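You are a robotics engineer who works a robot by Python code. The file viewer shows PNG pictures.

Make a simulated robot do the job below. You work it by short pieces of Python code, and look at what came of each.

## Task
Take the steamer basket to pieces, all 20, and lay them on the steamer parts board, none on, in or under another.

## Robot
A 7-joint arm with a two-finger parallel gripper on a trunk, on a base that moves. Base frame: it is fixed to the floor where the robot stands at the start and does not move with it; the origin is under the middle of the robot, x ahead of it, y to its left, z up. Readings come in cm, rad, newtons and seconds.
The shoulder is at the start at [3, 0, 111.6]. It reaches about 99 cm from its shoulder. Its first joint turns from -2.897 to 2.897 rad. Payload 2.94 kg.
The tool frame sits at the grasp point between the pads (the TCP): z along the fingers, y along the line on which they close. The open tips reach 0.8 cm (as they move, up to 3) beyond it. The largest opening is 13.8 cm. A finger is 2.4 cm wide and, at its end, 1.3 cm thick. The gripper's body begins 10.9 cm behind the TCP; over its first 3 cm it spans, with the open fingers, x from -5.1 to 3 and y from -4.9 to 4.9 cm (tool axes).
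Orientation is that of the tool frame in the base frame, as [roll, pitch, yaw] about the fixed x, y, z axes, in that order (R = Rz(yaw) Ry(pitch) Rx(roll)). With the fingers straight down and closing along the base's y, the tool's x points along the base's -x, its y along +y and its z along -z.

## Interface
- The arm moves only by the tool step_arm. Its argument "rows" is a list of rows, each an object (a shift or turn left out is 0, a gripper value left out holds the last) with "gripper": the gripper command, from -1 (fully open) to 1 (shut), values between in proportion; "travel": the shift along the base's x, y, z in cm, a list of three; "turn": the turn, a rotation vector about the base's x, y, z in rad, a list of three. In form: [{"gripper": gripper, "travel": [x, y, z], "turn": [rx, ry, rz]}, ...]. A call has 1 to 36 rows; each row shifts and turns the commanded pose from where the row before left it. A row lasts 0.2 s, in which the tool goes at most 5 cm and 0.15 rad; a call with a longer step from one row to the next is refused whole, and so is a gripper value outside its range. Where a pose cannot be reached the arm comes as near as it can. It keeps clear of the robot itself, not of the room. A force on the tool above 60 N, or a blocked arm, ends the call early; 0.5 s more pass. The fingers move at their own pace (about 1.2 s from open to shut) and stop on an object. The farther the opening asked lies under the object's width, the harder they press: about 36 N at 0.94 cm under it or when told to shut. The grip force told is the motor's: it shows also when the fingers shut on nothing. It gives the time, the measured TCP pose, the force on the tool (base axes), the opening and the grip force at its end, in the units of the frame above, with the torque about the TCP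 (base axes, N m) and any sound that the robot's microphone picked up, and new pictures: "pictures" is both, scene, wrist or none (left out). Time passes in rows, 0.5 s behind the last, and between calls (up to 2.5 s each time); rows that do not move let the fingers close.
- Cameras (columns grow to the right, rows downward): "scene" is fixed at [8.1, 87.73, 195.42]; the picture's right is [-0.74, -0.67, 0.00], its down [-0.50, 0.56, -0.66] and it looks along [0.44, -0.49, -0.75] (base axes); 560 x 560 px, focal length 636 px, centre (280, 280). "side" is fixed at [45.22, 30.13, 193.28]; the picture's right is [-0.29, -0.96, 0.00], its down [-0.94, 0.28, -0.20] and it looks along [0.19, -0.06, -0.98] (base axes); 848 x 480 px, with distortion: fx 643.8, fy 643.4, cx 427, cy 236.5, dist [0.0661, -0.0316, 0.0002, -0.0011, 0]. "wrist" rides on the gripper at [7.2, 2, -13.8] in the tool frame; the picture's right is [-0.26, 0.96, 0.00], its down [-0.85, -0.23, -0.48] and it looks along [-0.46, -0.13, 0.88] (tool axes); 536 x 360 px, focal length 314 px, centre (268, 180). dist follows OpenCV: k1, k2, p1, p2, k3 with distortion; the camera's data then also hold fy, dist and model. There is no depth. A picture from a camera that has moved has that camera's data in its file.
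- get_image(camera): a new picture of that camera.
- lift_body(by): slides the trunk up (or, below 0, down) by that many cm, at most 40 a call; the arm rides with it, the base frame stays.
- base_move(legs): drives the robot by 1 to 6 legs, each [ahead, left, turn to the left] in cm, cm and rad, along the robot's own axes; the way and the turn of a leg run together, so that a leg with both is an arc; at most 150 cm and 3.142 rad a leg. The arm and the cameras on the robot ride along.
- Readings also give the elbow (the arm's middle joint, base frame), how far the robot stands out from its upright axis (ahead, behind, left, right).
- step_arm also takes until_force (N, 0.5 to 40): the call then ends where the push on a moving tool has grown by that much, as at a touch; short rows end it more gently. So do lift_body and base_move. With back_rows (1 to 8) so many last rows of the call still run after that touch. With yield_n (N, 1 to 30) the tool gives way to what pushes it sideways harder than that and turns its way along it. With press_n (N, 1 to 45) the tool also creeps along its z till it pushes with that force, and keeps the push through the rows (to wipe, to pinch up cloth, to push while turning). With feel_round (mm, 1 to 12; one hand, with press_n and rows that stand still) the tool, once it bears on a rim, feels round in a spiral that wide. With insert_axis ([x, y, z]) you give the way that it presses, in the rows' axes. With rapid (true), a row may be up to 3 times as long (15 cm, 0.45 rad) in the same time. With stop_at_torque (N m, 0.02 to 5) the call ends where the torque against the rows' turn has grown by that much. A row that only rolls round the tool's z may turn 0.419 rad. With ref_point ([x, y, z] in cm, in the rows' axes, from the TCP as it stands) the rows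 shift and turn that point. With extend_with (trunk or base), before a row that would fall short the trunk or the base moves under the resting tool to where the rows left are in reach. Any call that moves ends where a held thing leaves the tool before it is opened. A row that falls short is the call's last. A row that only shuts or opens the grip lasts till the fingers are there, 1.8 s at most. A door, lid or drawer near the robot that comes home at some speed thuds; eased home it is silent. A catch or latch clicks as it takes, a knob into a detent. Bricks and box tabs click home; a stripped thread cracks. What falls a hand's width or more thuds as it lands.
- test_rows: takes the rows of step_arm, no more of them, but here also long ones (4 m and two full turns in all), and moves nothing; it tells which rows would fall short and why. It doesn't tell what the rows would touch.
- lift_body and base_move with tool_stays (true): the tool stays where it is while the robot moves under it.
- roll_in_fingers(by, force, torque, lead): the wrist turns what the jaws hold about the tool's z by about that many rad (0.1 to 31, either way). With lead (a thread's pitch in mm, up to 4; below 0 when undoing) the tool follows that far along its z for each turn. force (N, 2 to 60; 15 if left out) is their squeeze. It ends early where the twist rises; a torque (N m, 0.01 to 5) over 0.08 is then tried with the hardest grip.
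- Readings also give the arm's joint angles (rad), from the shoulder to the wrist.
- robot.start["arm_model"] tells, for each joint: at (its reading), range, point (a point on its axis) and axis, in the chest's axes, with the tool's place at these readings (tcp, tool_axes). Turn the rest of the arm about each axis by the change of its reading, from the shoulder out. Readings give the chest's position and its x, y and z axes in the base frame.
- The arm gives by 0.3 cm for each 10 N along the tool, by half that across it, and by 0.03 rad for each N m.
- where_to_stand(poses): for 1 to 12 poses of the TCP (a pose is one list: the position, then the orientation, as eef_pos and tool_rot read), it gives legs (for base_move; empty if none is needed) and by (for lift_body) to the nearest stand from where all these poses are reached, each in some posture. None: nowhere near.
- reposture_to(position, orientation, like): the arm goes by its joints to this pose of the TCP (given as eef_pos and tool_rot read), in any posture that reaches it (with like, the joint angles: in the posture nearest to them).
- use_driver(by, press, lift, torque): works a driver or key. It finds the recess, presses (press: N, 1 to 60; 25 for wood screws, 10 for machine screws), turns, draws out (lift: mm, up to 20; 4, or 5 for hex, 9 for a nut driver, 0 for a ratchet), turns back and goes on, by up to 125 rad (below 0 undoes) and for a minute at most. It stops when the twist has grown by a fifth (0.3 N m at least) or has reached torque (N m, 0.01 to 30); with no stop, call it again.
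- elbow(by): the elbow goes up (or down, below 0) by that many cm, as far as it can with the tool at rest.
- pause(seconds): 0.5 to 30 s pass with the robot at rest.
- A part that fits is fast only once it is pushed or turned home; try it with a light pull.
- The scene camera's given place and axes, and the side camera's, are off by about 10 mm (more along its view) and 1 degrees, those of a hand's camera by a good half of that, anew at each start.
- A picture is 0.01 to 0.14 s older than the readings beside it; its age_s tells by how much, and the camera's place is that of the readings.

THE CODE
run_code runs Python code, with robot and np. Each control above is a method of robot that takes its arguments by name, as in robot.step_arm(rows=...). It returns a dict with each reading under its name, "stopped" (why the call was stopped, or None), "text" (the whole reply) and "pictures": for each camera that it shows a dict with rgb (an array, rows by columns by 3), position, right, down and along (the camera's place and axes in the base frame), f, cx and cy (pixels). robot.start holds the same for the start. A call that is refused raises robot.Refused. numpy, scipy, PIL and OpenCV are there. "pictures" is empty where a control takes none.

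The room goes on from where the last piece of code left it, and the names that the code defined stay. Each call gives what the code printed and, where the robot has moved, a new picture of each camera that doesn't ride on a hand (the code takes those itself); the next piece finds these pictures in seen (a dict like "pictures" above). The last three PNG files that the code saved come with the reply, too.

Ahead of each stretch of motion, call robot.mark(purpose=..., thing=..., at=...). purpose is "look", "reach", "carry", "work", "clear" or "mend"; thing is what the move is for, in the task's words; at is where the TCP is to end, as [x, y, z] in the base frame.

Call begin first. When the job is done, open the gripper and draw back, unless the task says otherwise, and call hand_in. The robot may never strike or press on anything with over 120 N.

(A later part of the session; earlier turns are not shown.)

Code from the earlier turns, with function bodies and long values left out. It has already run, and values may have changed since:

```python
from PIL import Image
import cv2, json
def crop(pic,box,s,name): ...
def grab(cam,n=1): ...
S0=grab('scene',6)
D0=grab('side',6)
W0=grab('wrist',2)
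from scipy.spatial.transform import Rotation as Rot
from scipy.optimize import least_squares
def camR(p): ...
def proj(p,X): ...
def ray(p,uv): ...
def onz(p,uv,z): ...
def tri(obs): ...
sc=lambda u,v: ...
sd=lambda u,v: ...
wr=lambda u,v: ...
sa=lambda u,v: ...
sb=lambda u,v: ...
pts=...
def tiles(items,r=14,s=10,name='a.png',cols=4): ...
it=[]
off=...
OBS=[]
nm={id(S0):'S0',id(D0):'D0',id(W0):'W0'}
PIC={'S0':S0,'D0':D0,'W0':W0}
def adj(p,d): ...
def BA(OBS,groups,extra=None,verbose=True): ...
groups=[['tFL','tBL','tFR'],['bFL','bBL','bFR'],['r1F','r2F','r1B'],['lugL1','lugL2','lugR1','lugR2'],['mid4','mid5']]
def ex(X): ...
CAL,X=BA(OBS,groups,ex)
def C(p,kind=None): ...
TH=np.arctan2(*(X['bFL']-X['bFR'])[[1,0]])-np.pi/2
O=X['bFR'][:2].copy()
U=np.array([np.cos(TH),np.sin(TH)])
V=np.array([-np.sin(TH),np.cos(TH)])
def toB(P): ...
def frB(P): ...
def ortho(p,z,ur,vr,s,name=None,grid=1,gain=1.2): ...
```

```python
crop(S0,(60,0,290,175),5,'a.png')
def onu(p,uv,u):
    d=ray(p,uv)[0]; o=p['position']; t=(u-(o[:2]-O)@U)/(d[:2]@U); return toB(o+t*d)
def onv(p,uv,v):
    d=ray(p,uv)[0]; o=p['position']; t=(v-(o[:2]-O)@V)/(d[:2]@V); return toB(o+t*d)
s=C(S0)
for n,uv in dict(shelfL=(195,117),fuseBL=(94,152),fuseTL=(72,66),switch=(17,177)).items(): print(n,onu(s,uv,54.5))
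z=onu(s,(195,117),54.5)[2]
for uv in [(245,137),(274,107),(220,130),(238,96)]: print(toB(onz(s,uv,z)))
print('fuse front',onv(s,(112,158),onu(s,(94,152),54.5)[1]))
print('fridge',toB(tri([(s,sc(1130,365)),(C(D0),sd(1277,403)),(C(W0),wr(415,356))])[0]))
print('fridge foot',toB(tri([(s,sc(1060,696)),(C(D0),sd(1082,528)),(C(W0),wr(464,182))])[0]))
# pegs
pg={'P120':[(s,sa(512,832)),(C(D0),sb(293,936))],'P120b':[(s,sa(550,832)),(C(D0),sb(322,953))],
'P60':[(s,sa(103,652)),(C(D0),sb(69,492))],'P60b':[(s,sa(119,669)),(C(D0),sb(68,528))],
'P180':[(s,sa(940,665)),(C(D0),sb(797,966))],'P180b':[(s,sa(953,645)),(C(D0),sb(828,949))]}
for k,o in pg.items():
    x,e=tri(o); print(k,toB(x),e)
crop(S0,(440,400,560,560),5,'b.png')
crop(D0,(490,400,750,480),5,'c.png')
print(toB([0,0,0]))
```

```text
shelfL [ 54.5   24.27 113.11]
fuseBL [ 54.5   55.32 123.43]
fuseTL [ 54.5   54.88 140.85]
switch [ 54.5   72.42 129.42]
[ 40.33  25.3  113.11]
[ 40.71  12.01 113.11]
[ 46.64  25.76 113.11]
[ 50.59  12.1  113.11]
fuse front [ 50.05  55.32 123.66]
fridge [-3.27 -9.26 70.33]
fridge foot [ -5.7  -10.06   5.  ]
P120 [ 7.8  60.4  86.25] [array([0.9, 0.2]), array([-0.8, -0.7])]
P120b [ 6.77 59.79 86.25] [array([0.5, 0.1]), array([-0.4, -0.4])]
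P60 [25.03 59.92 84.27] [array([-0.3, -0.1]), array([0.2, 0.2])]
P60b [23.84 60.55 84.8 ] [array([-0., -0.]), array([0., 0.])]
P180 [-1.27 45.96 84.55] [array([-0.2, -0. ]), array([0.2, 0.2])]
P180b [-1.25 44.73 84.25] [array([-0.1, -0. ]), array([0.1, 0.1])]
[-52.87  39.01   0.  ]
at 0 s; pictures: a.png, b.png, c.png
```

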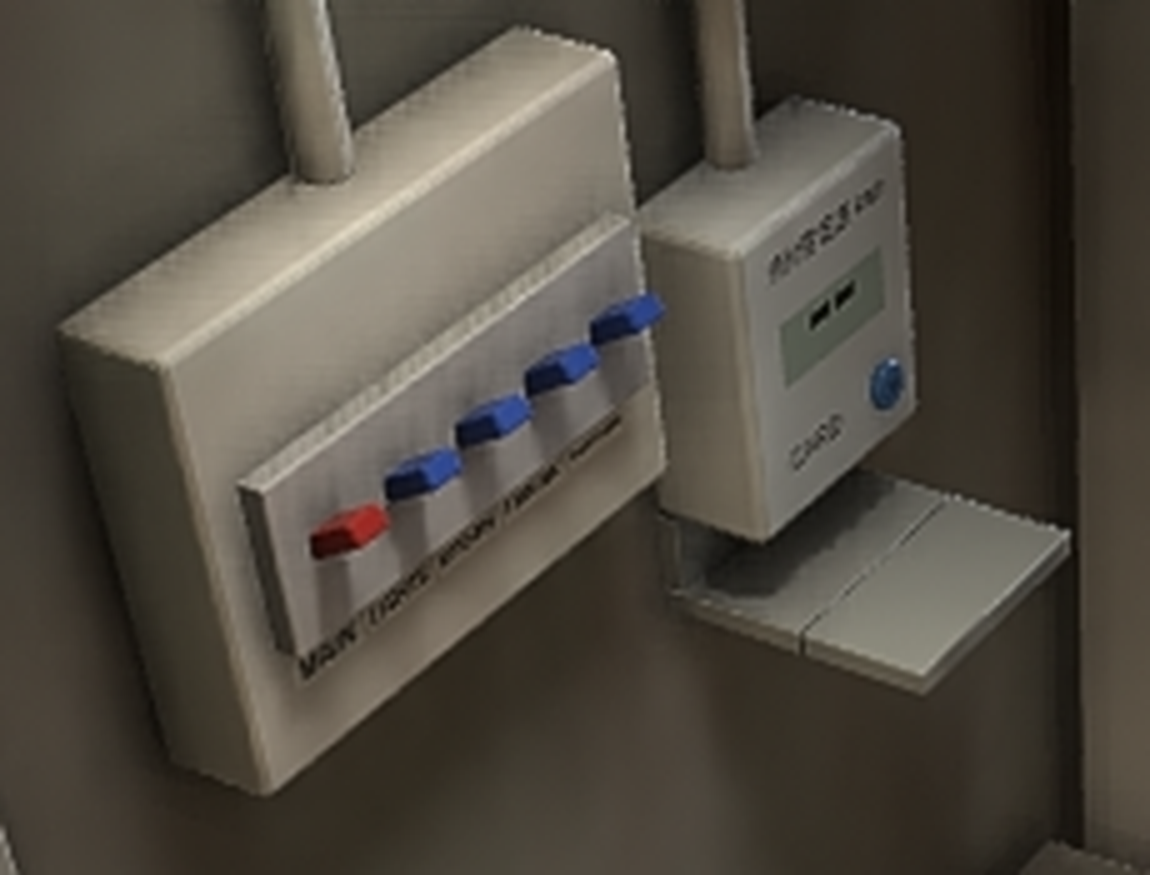

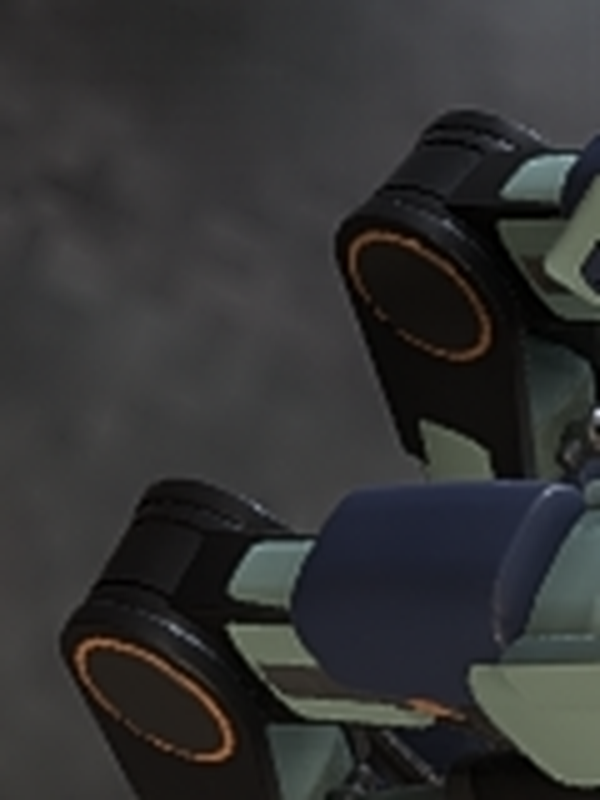

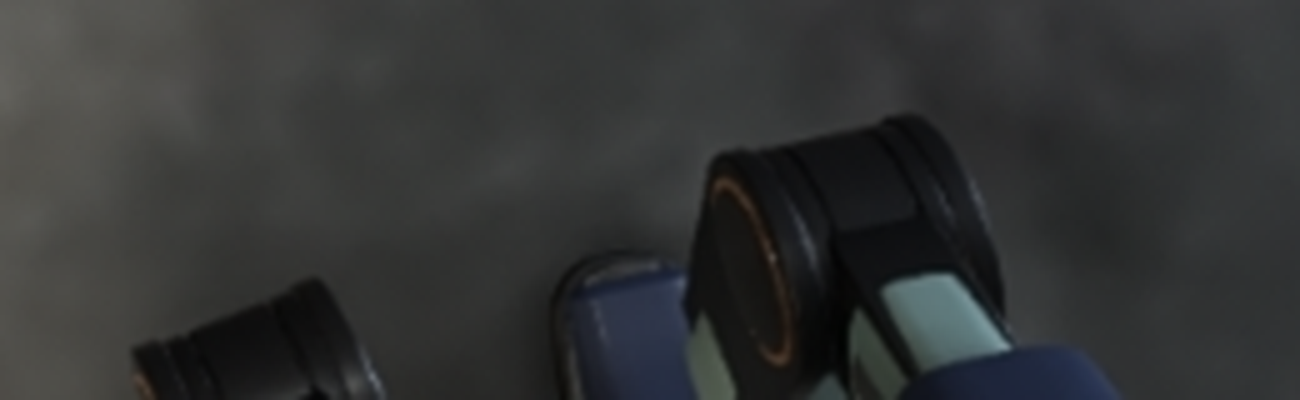

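```python
print('knee',tri([(s,(440+420/5,400+297/5)),(C(D0),(490+745/5,400+270/5))]))
print('foot',onz(C(D0),(490+620/5,400+250/5),3))
ZB=79.1
def Rdown(a,tilt=0):
    # a: direction of tool x (camera side) in board axes, deg; fingers down
    t=TH+np.radians(a); x=np.array([np.cos(t),np.sin(t),0]); z=np.array([0,0,-1.]); R=np.stack([x,np.cross(z,x),z],1)
    return R
def pose(b,a): return list(frB(b))+list(Rot.from_matrix(Rdown(a)).as_euler('xyz'))
ps=[pose((37,45.4,87),180),pose((-5,45.4,87),180),pose((31,15,84),90),pose((2,15,84),90),pose((39,40,84),90),pose((27,59,100),225),pose((16,77,82),180),pose((2,45.4,100),270)]
r=robot.where_to_stand(poses=[[float(x) for x in p] for p in ps]); print(r['text'])
```

```text
knee (array([14.38, -8.87, 43.54]), [array([-0.3,  0. ]), array([0.3, 0.3])])
foot [  9.08 -13.11   3.  ]
legs: [[22.5, 0.0, 0.0], [0.0, 0.0, 0.262]]
by: -10.0
at 0 s; pictures: scene, side
```

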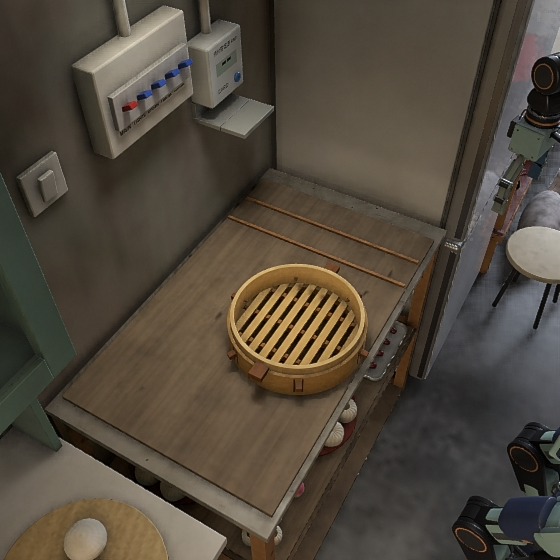

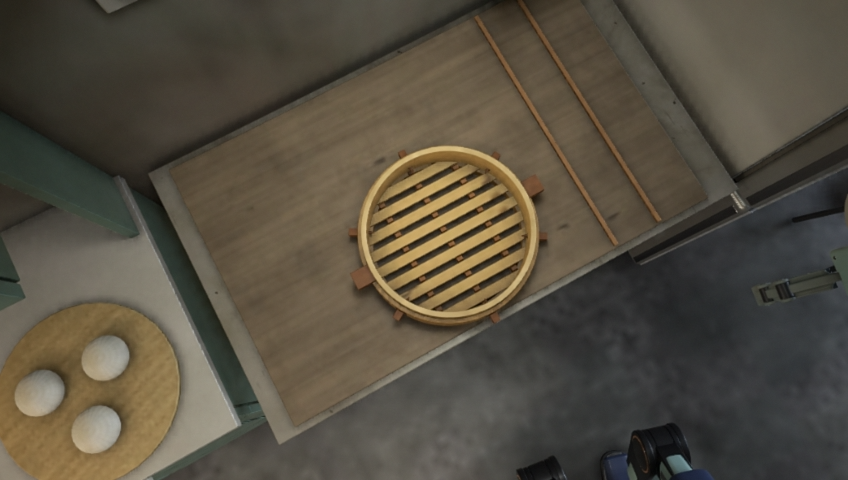

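```python
ST=robot.start
def show(r):
    global ST; ST=r
    R=Rot.from_euler('xyz',r['tool_rot']).as_matrix()
    a=np.degrees(np.arctan2(R[1,0],R[0,0])-TH)%360
    print('B',toB(r['eef_pos']),'a %.1f'%a,'z',R[:,2].round(3).tolist(),'w',r['width'],'g',r['grip_force'],'F',r['contact_force'],'T',r['ft_torque'],'stop',r['stopped'],'t',r['time_s'])
    print('   q',r['joint angles'],'chest',toB(r['chest position']),{k:v for k,v in r.items() if k not in robot.start})
robot.mark(purpose='reach',thing='steamer basket',at=[float(x) for x in frB([10,17,109.2])])
r=robot.base_move(legs=[[20.9,2.0,0.213]])
print(r['text']); show(r)
W1=grab('wrist',3); PIC['W1']=W1; crop(W1,(0,0,536,360),2.5,'a.png')
```

```text
time_s: 1.8
eef_pos: [65.9, -7.19, 109.16]
tool_rot: [3.141, 0.0, -2.926]
contact_force: [-0.5, 0.0, 0.0]
ft_torque: [-0.01, 0.04, 0.03]
width: 13.8
grip_force: 0.0
joint angles: [1.033, 0.237, 0.637, 1.752, -0.152, 1.199, -0.354]
elbow: [32.2, -2.04, 145.87]
trunk travel left (down, up): [-33.7, 11.7]
robot x, y, heading: [20.43, 4.55, 0.218]
stands out: [47.1, 28.3, 28.3, 30.1]
chest position: [20.4, 4.21, 111.63]
chest axes: [[0.9771, 0.2126, -0.0003], [-0.2126, 0.9771, -0.0001], [0.0002, 0.0001, 1.0]]
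B [ 10.12  18.33 109.16] a 180.4 z [-0.0, 0.001, -1.0] w 13.8 g 0.0 F [-0.5, 0.0, 0.0] T [-0.01, 0.04, 0.03] stop None t 1.8
   q [1.033, 0.237, 0.637, 1.752, -0.152, 1.199, -0.354] chest [-32.04  38.91 111.63] {}
at 2 s; pictures: scene, side, a.png
```

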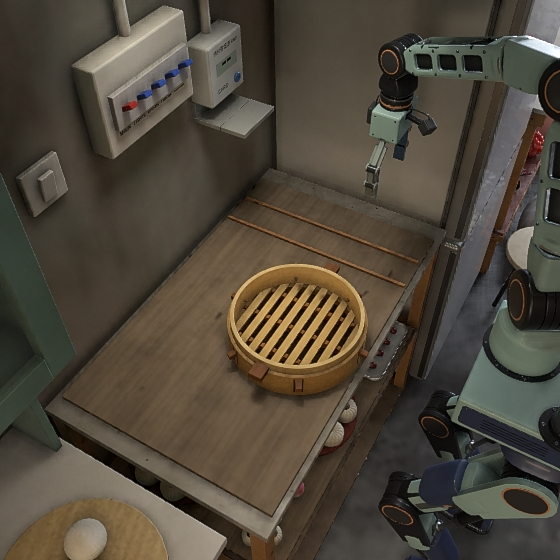

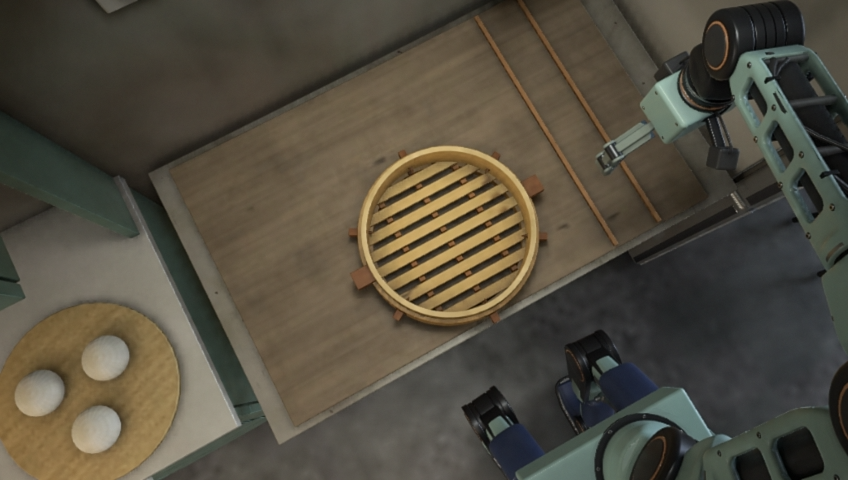

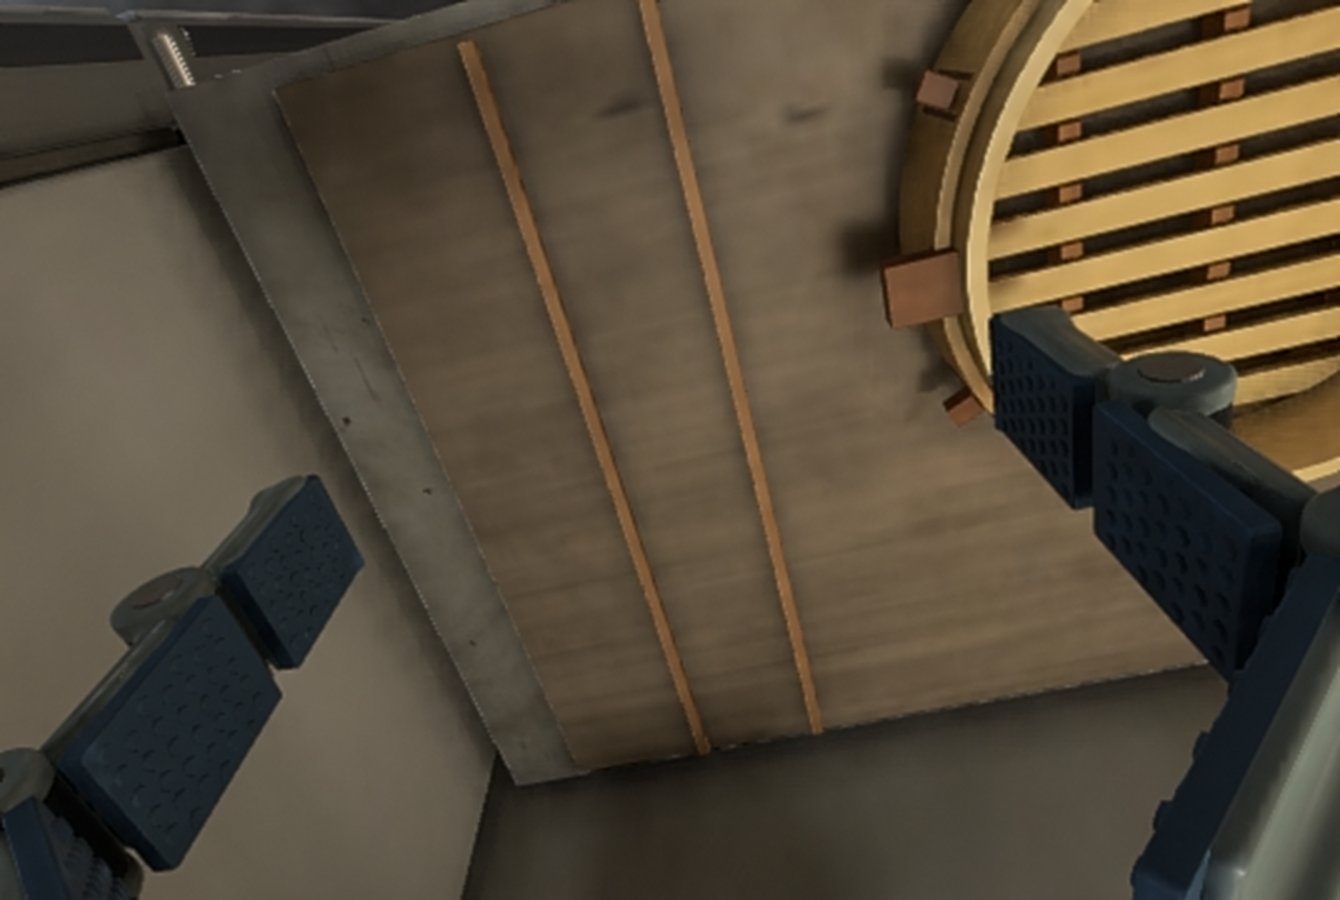

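```python
w=C(W1)
it=[(k,W1,proj(w,X[k])[0]) for k in ['tFR','bFR','r2F','r1B','lugR1','lugR2','mid4','mid5']]
tiles(it,cols=4)
for l,p,uv in it: print(l,uv)
ortho(w,82.1,(2,26),(26,50),50,'b.png',1)
crop(W1,(340,0,536,200),6,'c.png')
```

```text
tFR [63.57 37.15]
bFR [108.45  34.32]
r2F [184.35  15.01]
r1B [326.93 293.05]
lugR1 [358.38 129.09]
lugR2 [355.27 105.86]
mid4 [490.44  83.73]
mid5 [492.23  59.27]
at 2 s; pictures: a.png, b.png, c.png
```

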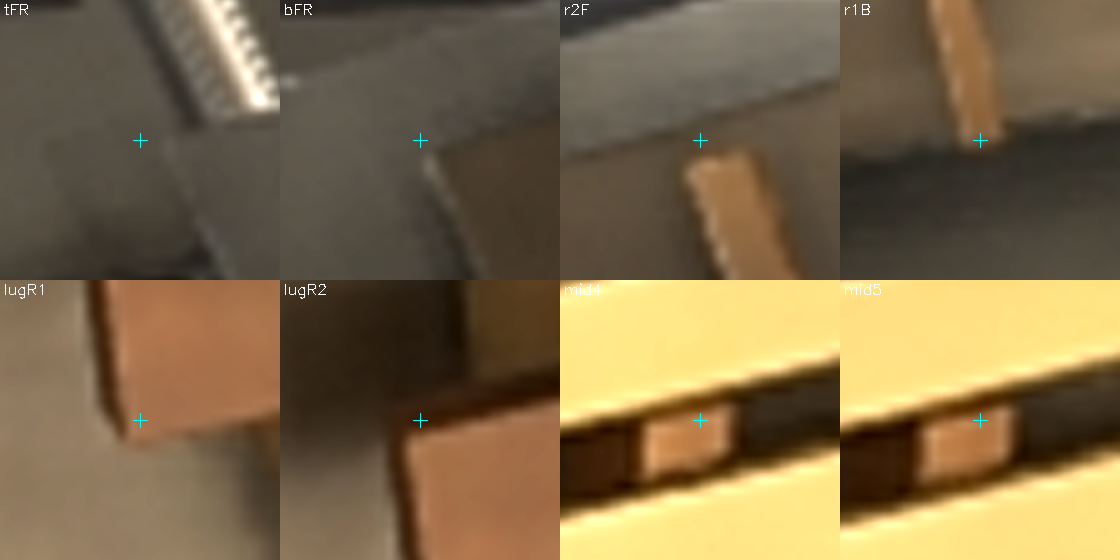

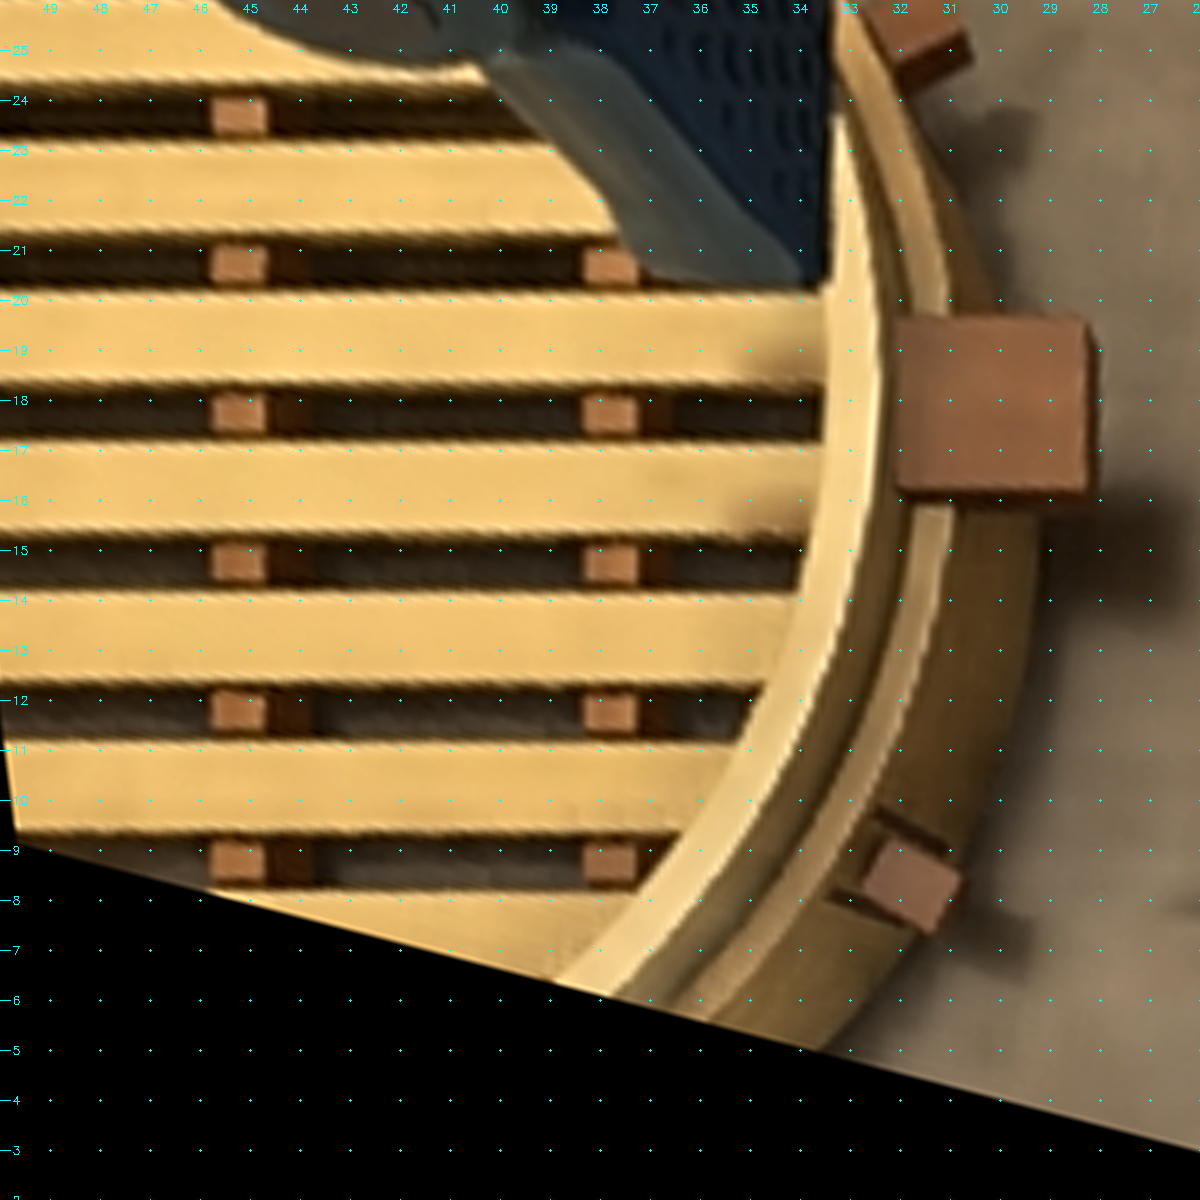

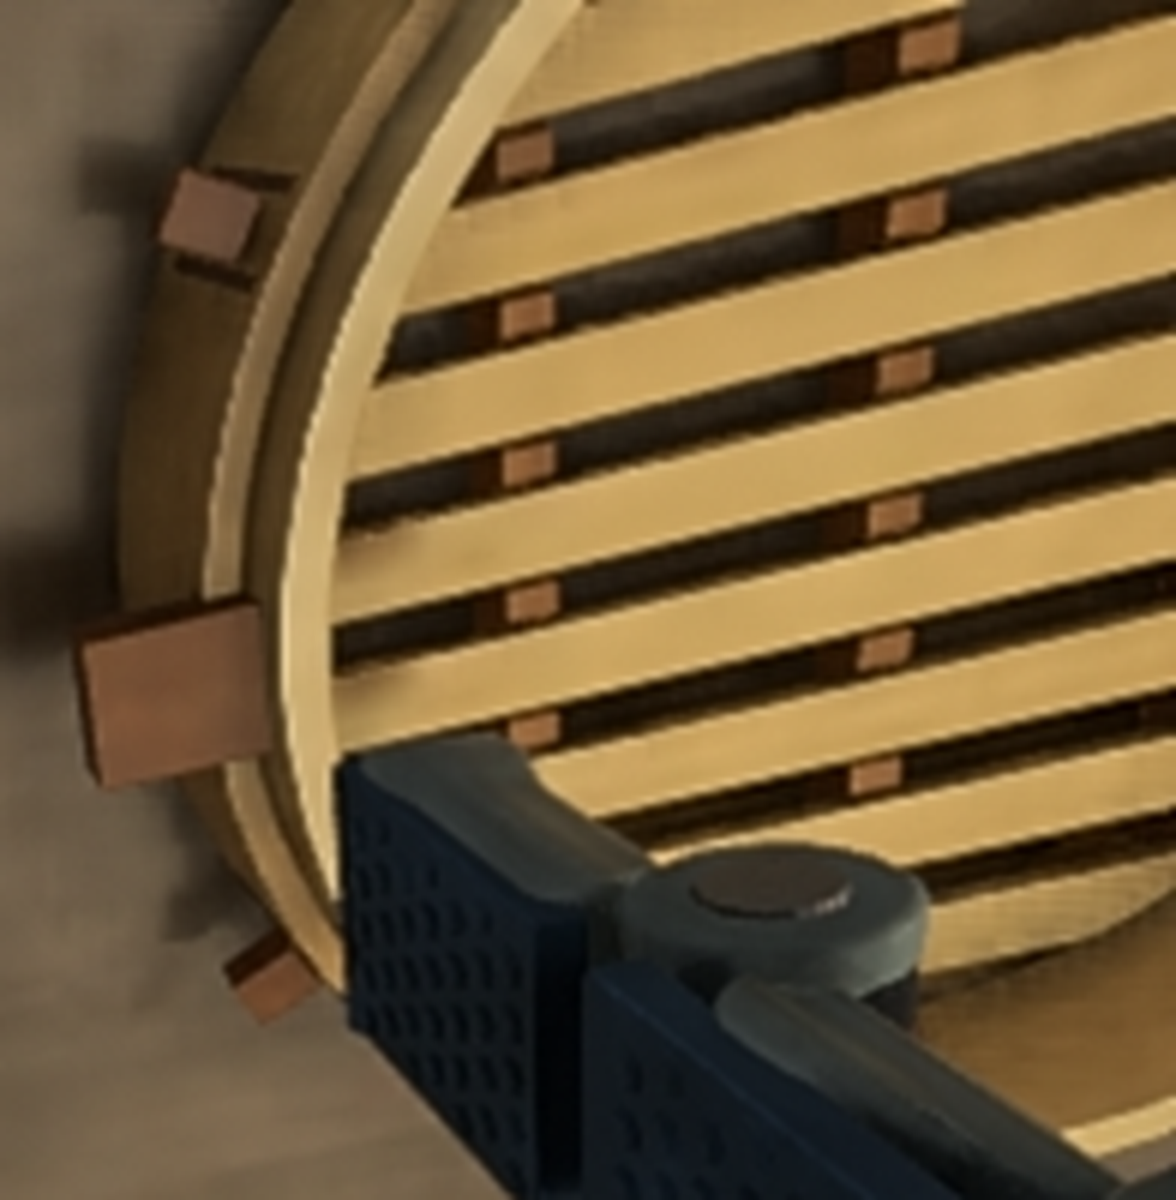

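```python
o1={'tFR':(2.8,-.2),'bFR':(.5,1.5),'r2F':(1.7,1.8),'r1B':(.1,.5),'lugR1':(-1.4,2.3),'lugR2':(-1.5,1.6),'mid4':(-1.2,2.2),'mid5':(-1.3,2.3)}
for l,p,uv in it: OBS.append((l,'W1',uv+np.array(o1[l])))
CAL,X=BA(OBS,groups,ex)
TH=np.arctan2(*(X['bFL']-X['bFR'])[[1,0]])-np.pi/2; print(np.degrees(TH))
O=X['bFR'][:2].copy(); U=np.array([np.cos(TH),np.sin(TH)]); V=np.array([-np.sin(TH),np.cos(TH)])
for k in X: print(k,toB(X[k]))

from scipy.spatial.transform import Slerp
from scipy.ndimage import gaussian_filter1d
G=lambda w: float(np.clip(1-w/6.9,-1,1))
GC=-1.0
def curR(): return Rot.from_euler('xyz',ST['tool_rot'])
def curB(): return toB(ST['eef_pos'])
def mkrows(wps,vmax=4.2,wmax=0.135,blend=3.0,start=None,acc=1.6,gspan=(0,.6),g=None):
    """wps: list of (posB, a or Rot or None). Corner-blended path with eased speed."""
    p0,R0=start or (np.array(ST['eef_pos'],float),curR())
    Ps=[p0];Rs=[R0]
    for b,a in wps:
        Ps.append(frB(b)); Rs.append(Rs[-1] if a is None else (a if isinstance(a,Rot) else Rot.from_matrix(Rdown(a))))
    # dense polyline with quadratic blends
    seg=[max(np.linalg.norm(Ps[i+1]-Ps[i]),1e-3) for i in range(len(wps))]
    S=np.r_[0,np.cumsum(seg)]; Ps=np.array(Ps); sl=Slerp(S,Rot.concatenate(Rs))
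    t=np.linspace(0,S[-1],1500); Pd=np.stack([np.interp(t,S,Ps[:,k]) for k in range(3)],1)
    bl=blend if np.ndim(blend) else [blend]*len(wps)
    for i in range(1,len(wps)):
        b=min(bl[i-1],seg[i-1]*(.5 if i>1 else .9),seg[i]*(.5 if i<len(wps)-1 else .9))
        if b<=0: continue
        m=np.abs(t-S[i])<b; x=((t[m]-S[i])/b+1)[:,None]/2
        A=Ps[i]+(Ps[i-1]-Ps[i])*b/seg[i-1]; B=Ps[i]+(Ps[i+1]-Ps[i])*b/seg[i]
        Pd[m]=(1-x)**2*A+2*x*(1-x)*Ps[i]+x**2*B
    Rd=sl(t); dl=np.maximum(np.linalg.norm(np.diff(Pd,axis=0),axis=1),(Rd[1:]*Rd[:-1].inv()).magnitude()*vmax/wmax)+1e-9
    L=np.r_[0,np.cumsum(dl)]; n=1
    while True:
        k=np.arange(n); v=np.minimum(vmax,np.minimum((k+.7)*acc,(n-1-k+.5)*acc))
        if v.sum()>=L[-1]: break
        n+=1
    ss=np.r_[0,np.cumsum(v)]/v.sum()*L[-1]; tt=np.clip(np.interp(ss,L,t),0,S[-1])
    Pk=np.stack([np.interp(tt,t,Pd[:,k]) for k in range(3)],1); Rk=sl(tt)
    rows=[]
    for i in range(n):
        r={'travel':[float(x) for x in Pk[i+1]-Pk[i]],'turn':[float(x) for x in (Rk[i+1]*Rk[i].inv()).as_rotvec()]}
        if g is not None and ss[i]/L[-1]>=gspan[0]: r['gripper']=float(g)
        rows.append(r)
    return rows
def run(rows,**kw):
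    r=robot.step_arm(rows=rows,**kw); show(r); return r
def mark(p,thing,b): robot.mark(purpose=p,thing=thing,at=[float(x) for x in frB(b)])
BC=toB((X['mid4']+X['mid5'])/2)[:2]; print(BC)
def pol(ang,r,z): a=np.radians(ang); return np.array([BC[0]+r*np.cos(a),BC[1]+r*np.sin(a),z])
for ang,a in [(240,240),(300,120),(0,180),(60,240),(120,120),(180,180)]:
    rows=mkrows([(pol(ang,17.5,97),a),(pol(ang,17.2,87),a),(pol(ang,20.7,87),a),(pol(ang,20.7,95),a)])
    print(ang,len(rows),robot.test_rows(rows=rows)['text'])
```

```text
S [-0.67 -0.71 -0.26] [ 1.01 -0.55  0.6 ]
D [ 0.   -0.34 -0.49] [-0.19 -0.29  0.14]
W [ 0.05 -0.39  0.17] [ 0.28  0.08 -0.38]
bBL [93.49 65.79 78.69] [0.45 0.44 0.61] [('S0', [-0.1, 0.0]), ('D0', [0.0, 0.0])]
bFL [42.53 55.09 78.69] [0.31 0.31 0.61] [('S0', [0.1, -0.6]), ('D0', [-0.4, 0.3])]
bFR [ 59.84 -27.28  78.7 ] [0.51 0.47 0.61] [('S0', [0.4, 0.5]), ('D0', [0.3, -0.9]), ('W0', [-0.4, -0.0]), ('W1', [0.6, -0.1])]
lugL1 [63.94 38.52 86.5 ] [0.36 0.32 0.59] [('S0', [-0.0, -0.1]), ('D0', [-0.0, 0.1])]
lugL2 [61.04 37.86 86.5 ] [0.36 0.32 0.59] [('S0', [-0.1, 0.5]), ('D0', [0.2, -0.2])]
lugR1 [71.25  3.27 86.5 ] [0.45 0.38 0.59] [('S0', [-0.4, 0.1]), ('D0', [0.2, -0.4]), ('W1', [0.0, -0.3])]
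lugR2 [68.35  2.65 86.5 ] [0.44 0.37 0.59] [('S0', [-0.2, -0.4]), ('D0', [0.2, 0.3]), ('W1', [0.1, 0.1])]
mid4 [67.71 20.96 81.6 ] [0.41 0.35 0.62] [('S0', [-0.2, 0.0]), ('D0', [0.1, 0.0]), ('W1', [-0.0, -0.0])]
mid5 [64.75 20.34 81.6 ] [0.4  0.34 0.62] [('S0', [0.0, -0.1]), ('D0', [-0.0, 0.0]), ('W1', [0.0, 0.0])]
r1B [106.4    2.26  79.7 ] [0.6  0.46 0.61] [('S0', [0.4, 0.0]), ('D0', [-0.4, -0.0]), ('W0', [-0.2, 0.2]), ('W1', [0.0, -0.1])]
r1F [56.28 -8.11 79.7 ] [0.45 0.4  0.61] [('S0', [-0.2, -0.1]), ('D0', [-0.1, 0.0]), ('W0', [-0.1, -0.1])]
r2F [ 58.14 -16.93  79.7 ] [0.47 0.43 0.61] [('S0', [0.0, 0.2]), ('D0', [-0.3, 0.2]), ('W0', [0.0, 0.6]), ('W1', [-0.2, -0.1])]
tBL [94.56 70.02 77.58] [0.46 0.45 0.61] [('S0', [-0.2, -0.0]), ('D0', [0.1, 0.1])]
tFL [40.45 58.6  77.58] [0.31 0.31 0.61] [('S0', [0.2, 0.2]), ('D0', [-0.0, -0.2])]
tFR [ 59.84 -33.62  77.58] [0.53 0.51 0.61] [('S0', [0.1, -0.3]), ('D0', [-0.1, 0.4]), ('W0', [0.7, -0.6]), ('W1', [-0.6, 0.6])]
11.864236430729118
bBL [52.07 84.16 78.69]
bFL [-0.   84.16 78.69]
bFR [ 0.   0.  78.7]
lugL1 [17.54 63.54 86.5 ]
lugL2 [14.57 63.5  86.5 ]
lugR1 [17.45 27.54 86.5 ]
lugR2 [14.49 27.54 86.5 ]
mid4 [17.63 45.59 81.6 ]
mid5 [14.6  45.59 81.6 ]
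r1B [51.64 19.34 79.7 ]
r1F [ 0.46 19.49 79.7 ]
r2F [ 0.47 10.48 79.7 ]
tBL [53.99 88.07 77.58]
tFL [-1.31 88.03 77.58]
tFR [-1.3  -6.21 77.58]
[16.11 45.59]
240 15 every row is in reach
300 15 every row is in reach
0 17 every row is in reach
60 19 every row is in reach
120 18 every row is in reach
180 15 would fall short: row 12 (row 12: joint 4 at its end (1 is at the shoulder); short by 1.1 cm and 0.0 rad; another posture of the arm reaches the last pose; with extend_with the robot looks for a place from which the rows are in reach)
at 2 s; pictures: scene, side
```

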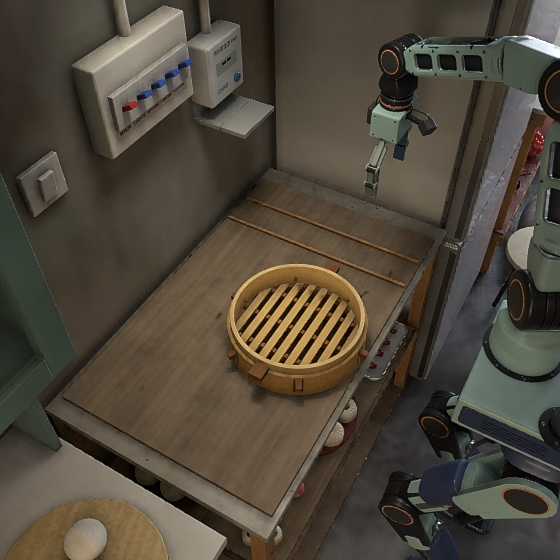

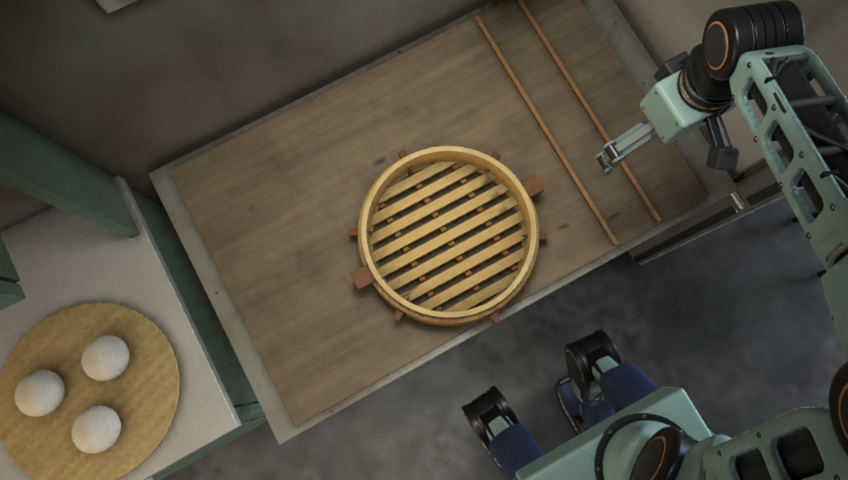

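```python
mark('reach','front-right peg',pol(240,17.3,86.3))
r=run(mkrows([(pol(240,17.6,100),240),(pol(240,17.5,93),240)],g=G(3.0),blend=5))
W2=grab('wrist',3); PIC['W2']=W2; crop(W2,(0,0,536,360),2.5,'a.png')
```

```text
B [ 7.51 30.28 93.04] a 239.8 z [0.002, 0.002, -1.0] w 3.03 g 0.1 F [0.5, 0.0, -1.0] T [0.02, -0.01, -0.01] stop None t 4.8
   q [0.908, 0.358, 0.757, 2.192, -0.374, 0.717, -0.934] chest [-32.07  38.92 111.64] {"joints allow a turn about the tool's z of": [4.363, -2.793]}
at 5 s; pictures: scene, side, a.png
```

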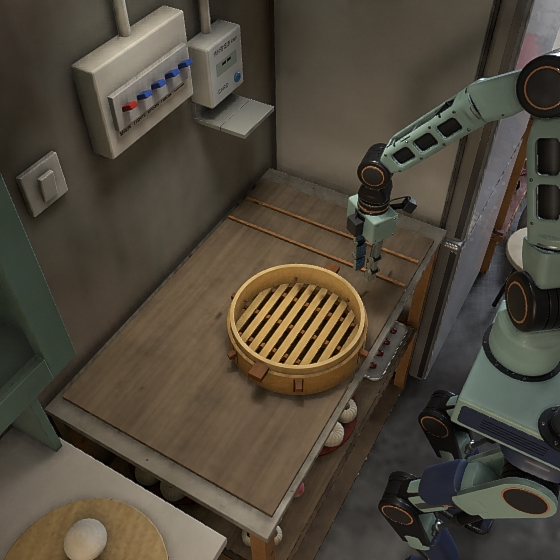

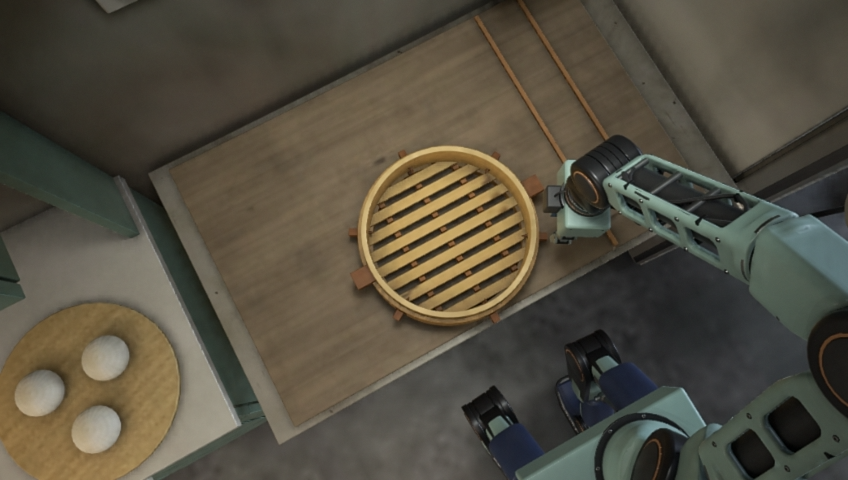

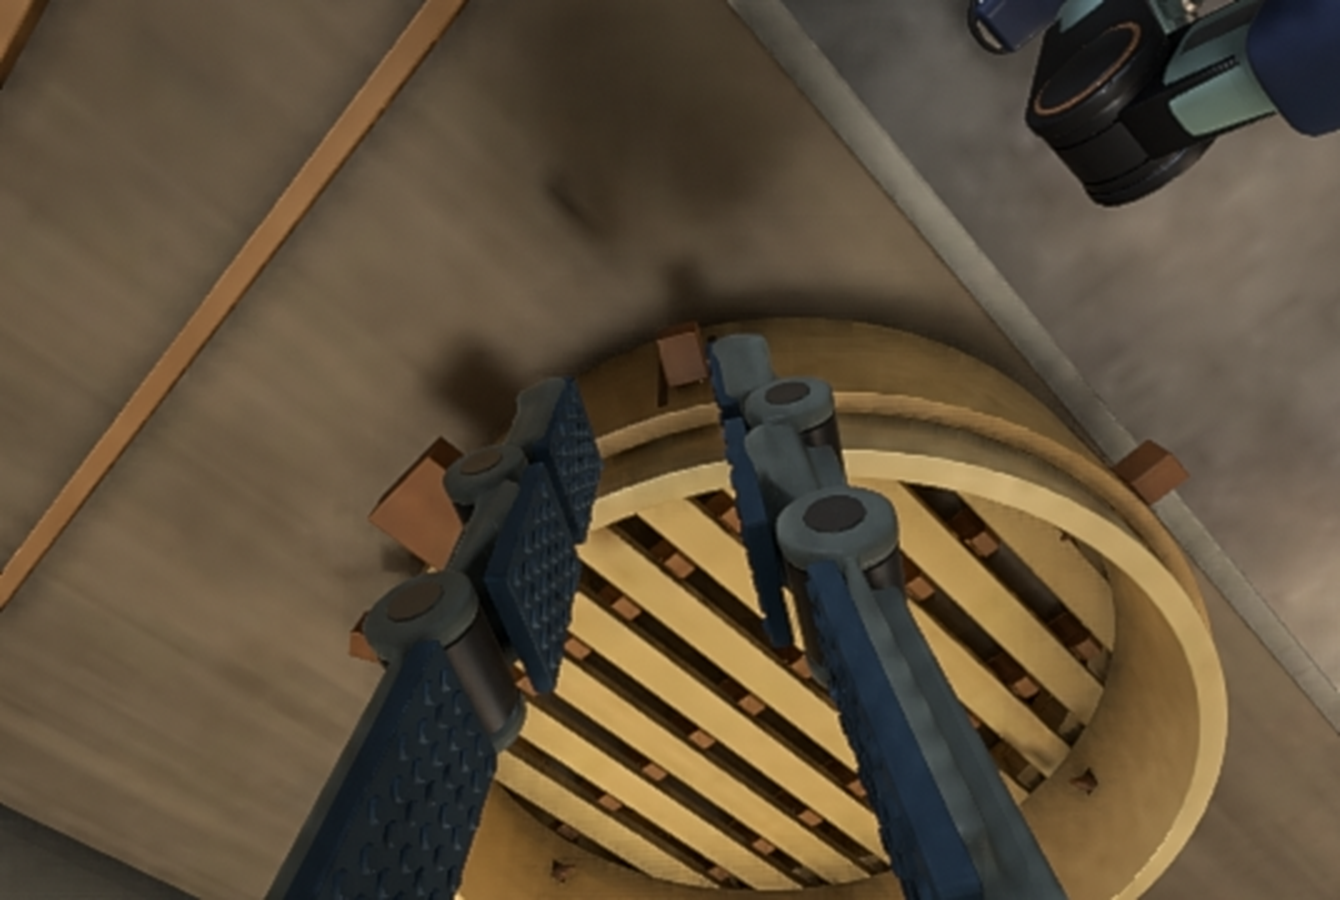

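```python
crop(W2,(190,115,350,235),8,'a.png')
w=C(W2); zt=X['mid4'][2]
teeth={f't{i}_{j}':frB([BC[0]+3.02*(i-3.5),BC[1]+7.55*(j-1),zt]) for i in range(8) for j in range(3)}
def findteeth(p,names):
    out={}
    im=p['rgb'].astype(float); cp=C(p)
    for n in names:
        uv=proj(cp,teeth[n])[0]
        rad=np.linalg.norm(proj(cp,teeth[n]+np.r_[V,0]*0.9)[0]-uv)
        rad=max(rad,np.linalg.norm(proj(cp,teeth[n]+np.r_[U,0]*0.9)[0]-uv))
        if not(8<uv[0]<im.shape[1]-8 and 8<uv[1]<im.shape[0]-8): continue
        out[n]=uv
    return out
ft=findteeth(W2,teeth)
tiles([(n,W2,uv) for n,uv in ft.items()],r=12,s=8,cols=6,name='b.png')
ft1=findteeth(W1,teeth)
tiles([(n,W1,uv) for n,uv in ft1.items()],r=12,s=8,cols=6,name='c.png')
```

```text
at 5 s; pictures: a.png, b.png, c.png
```

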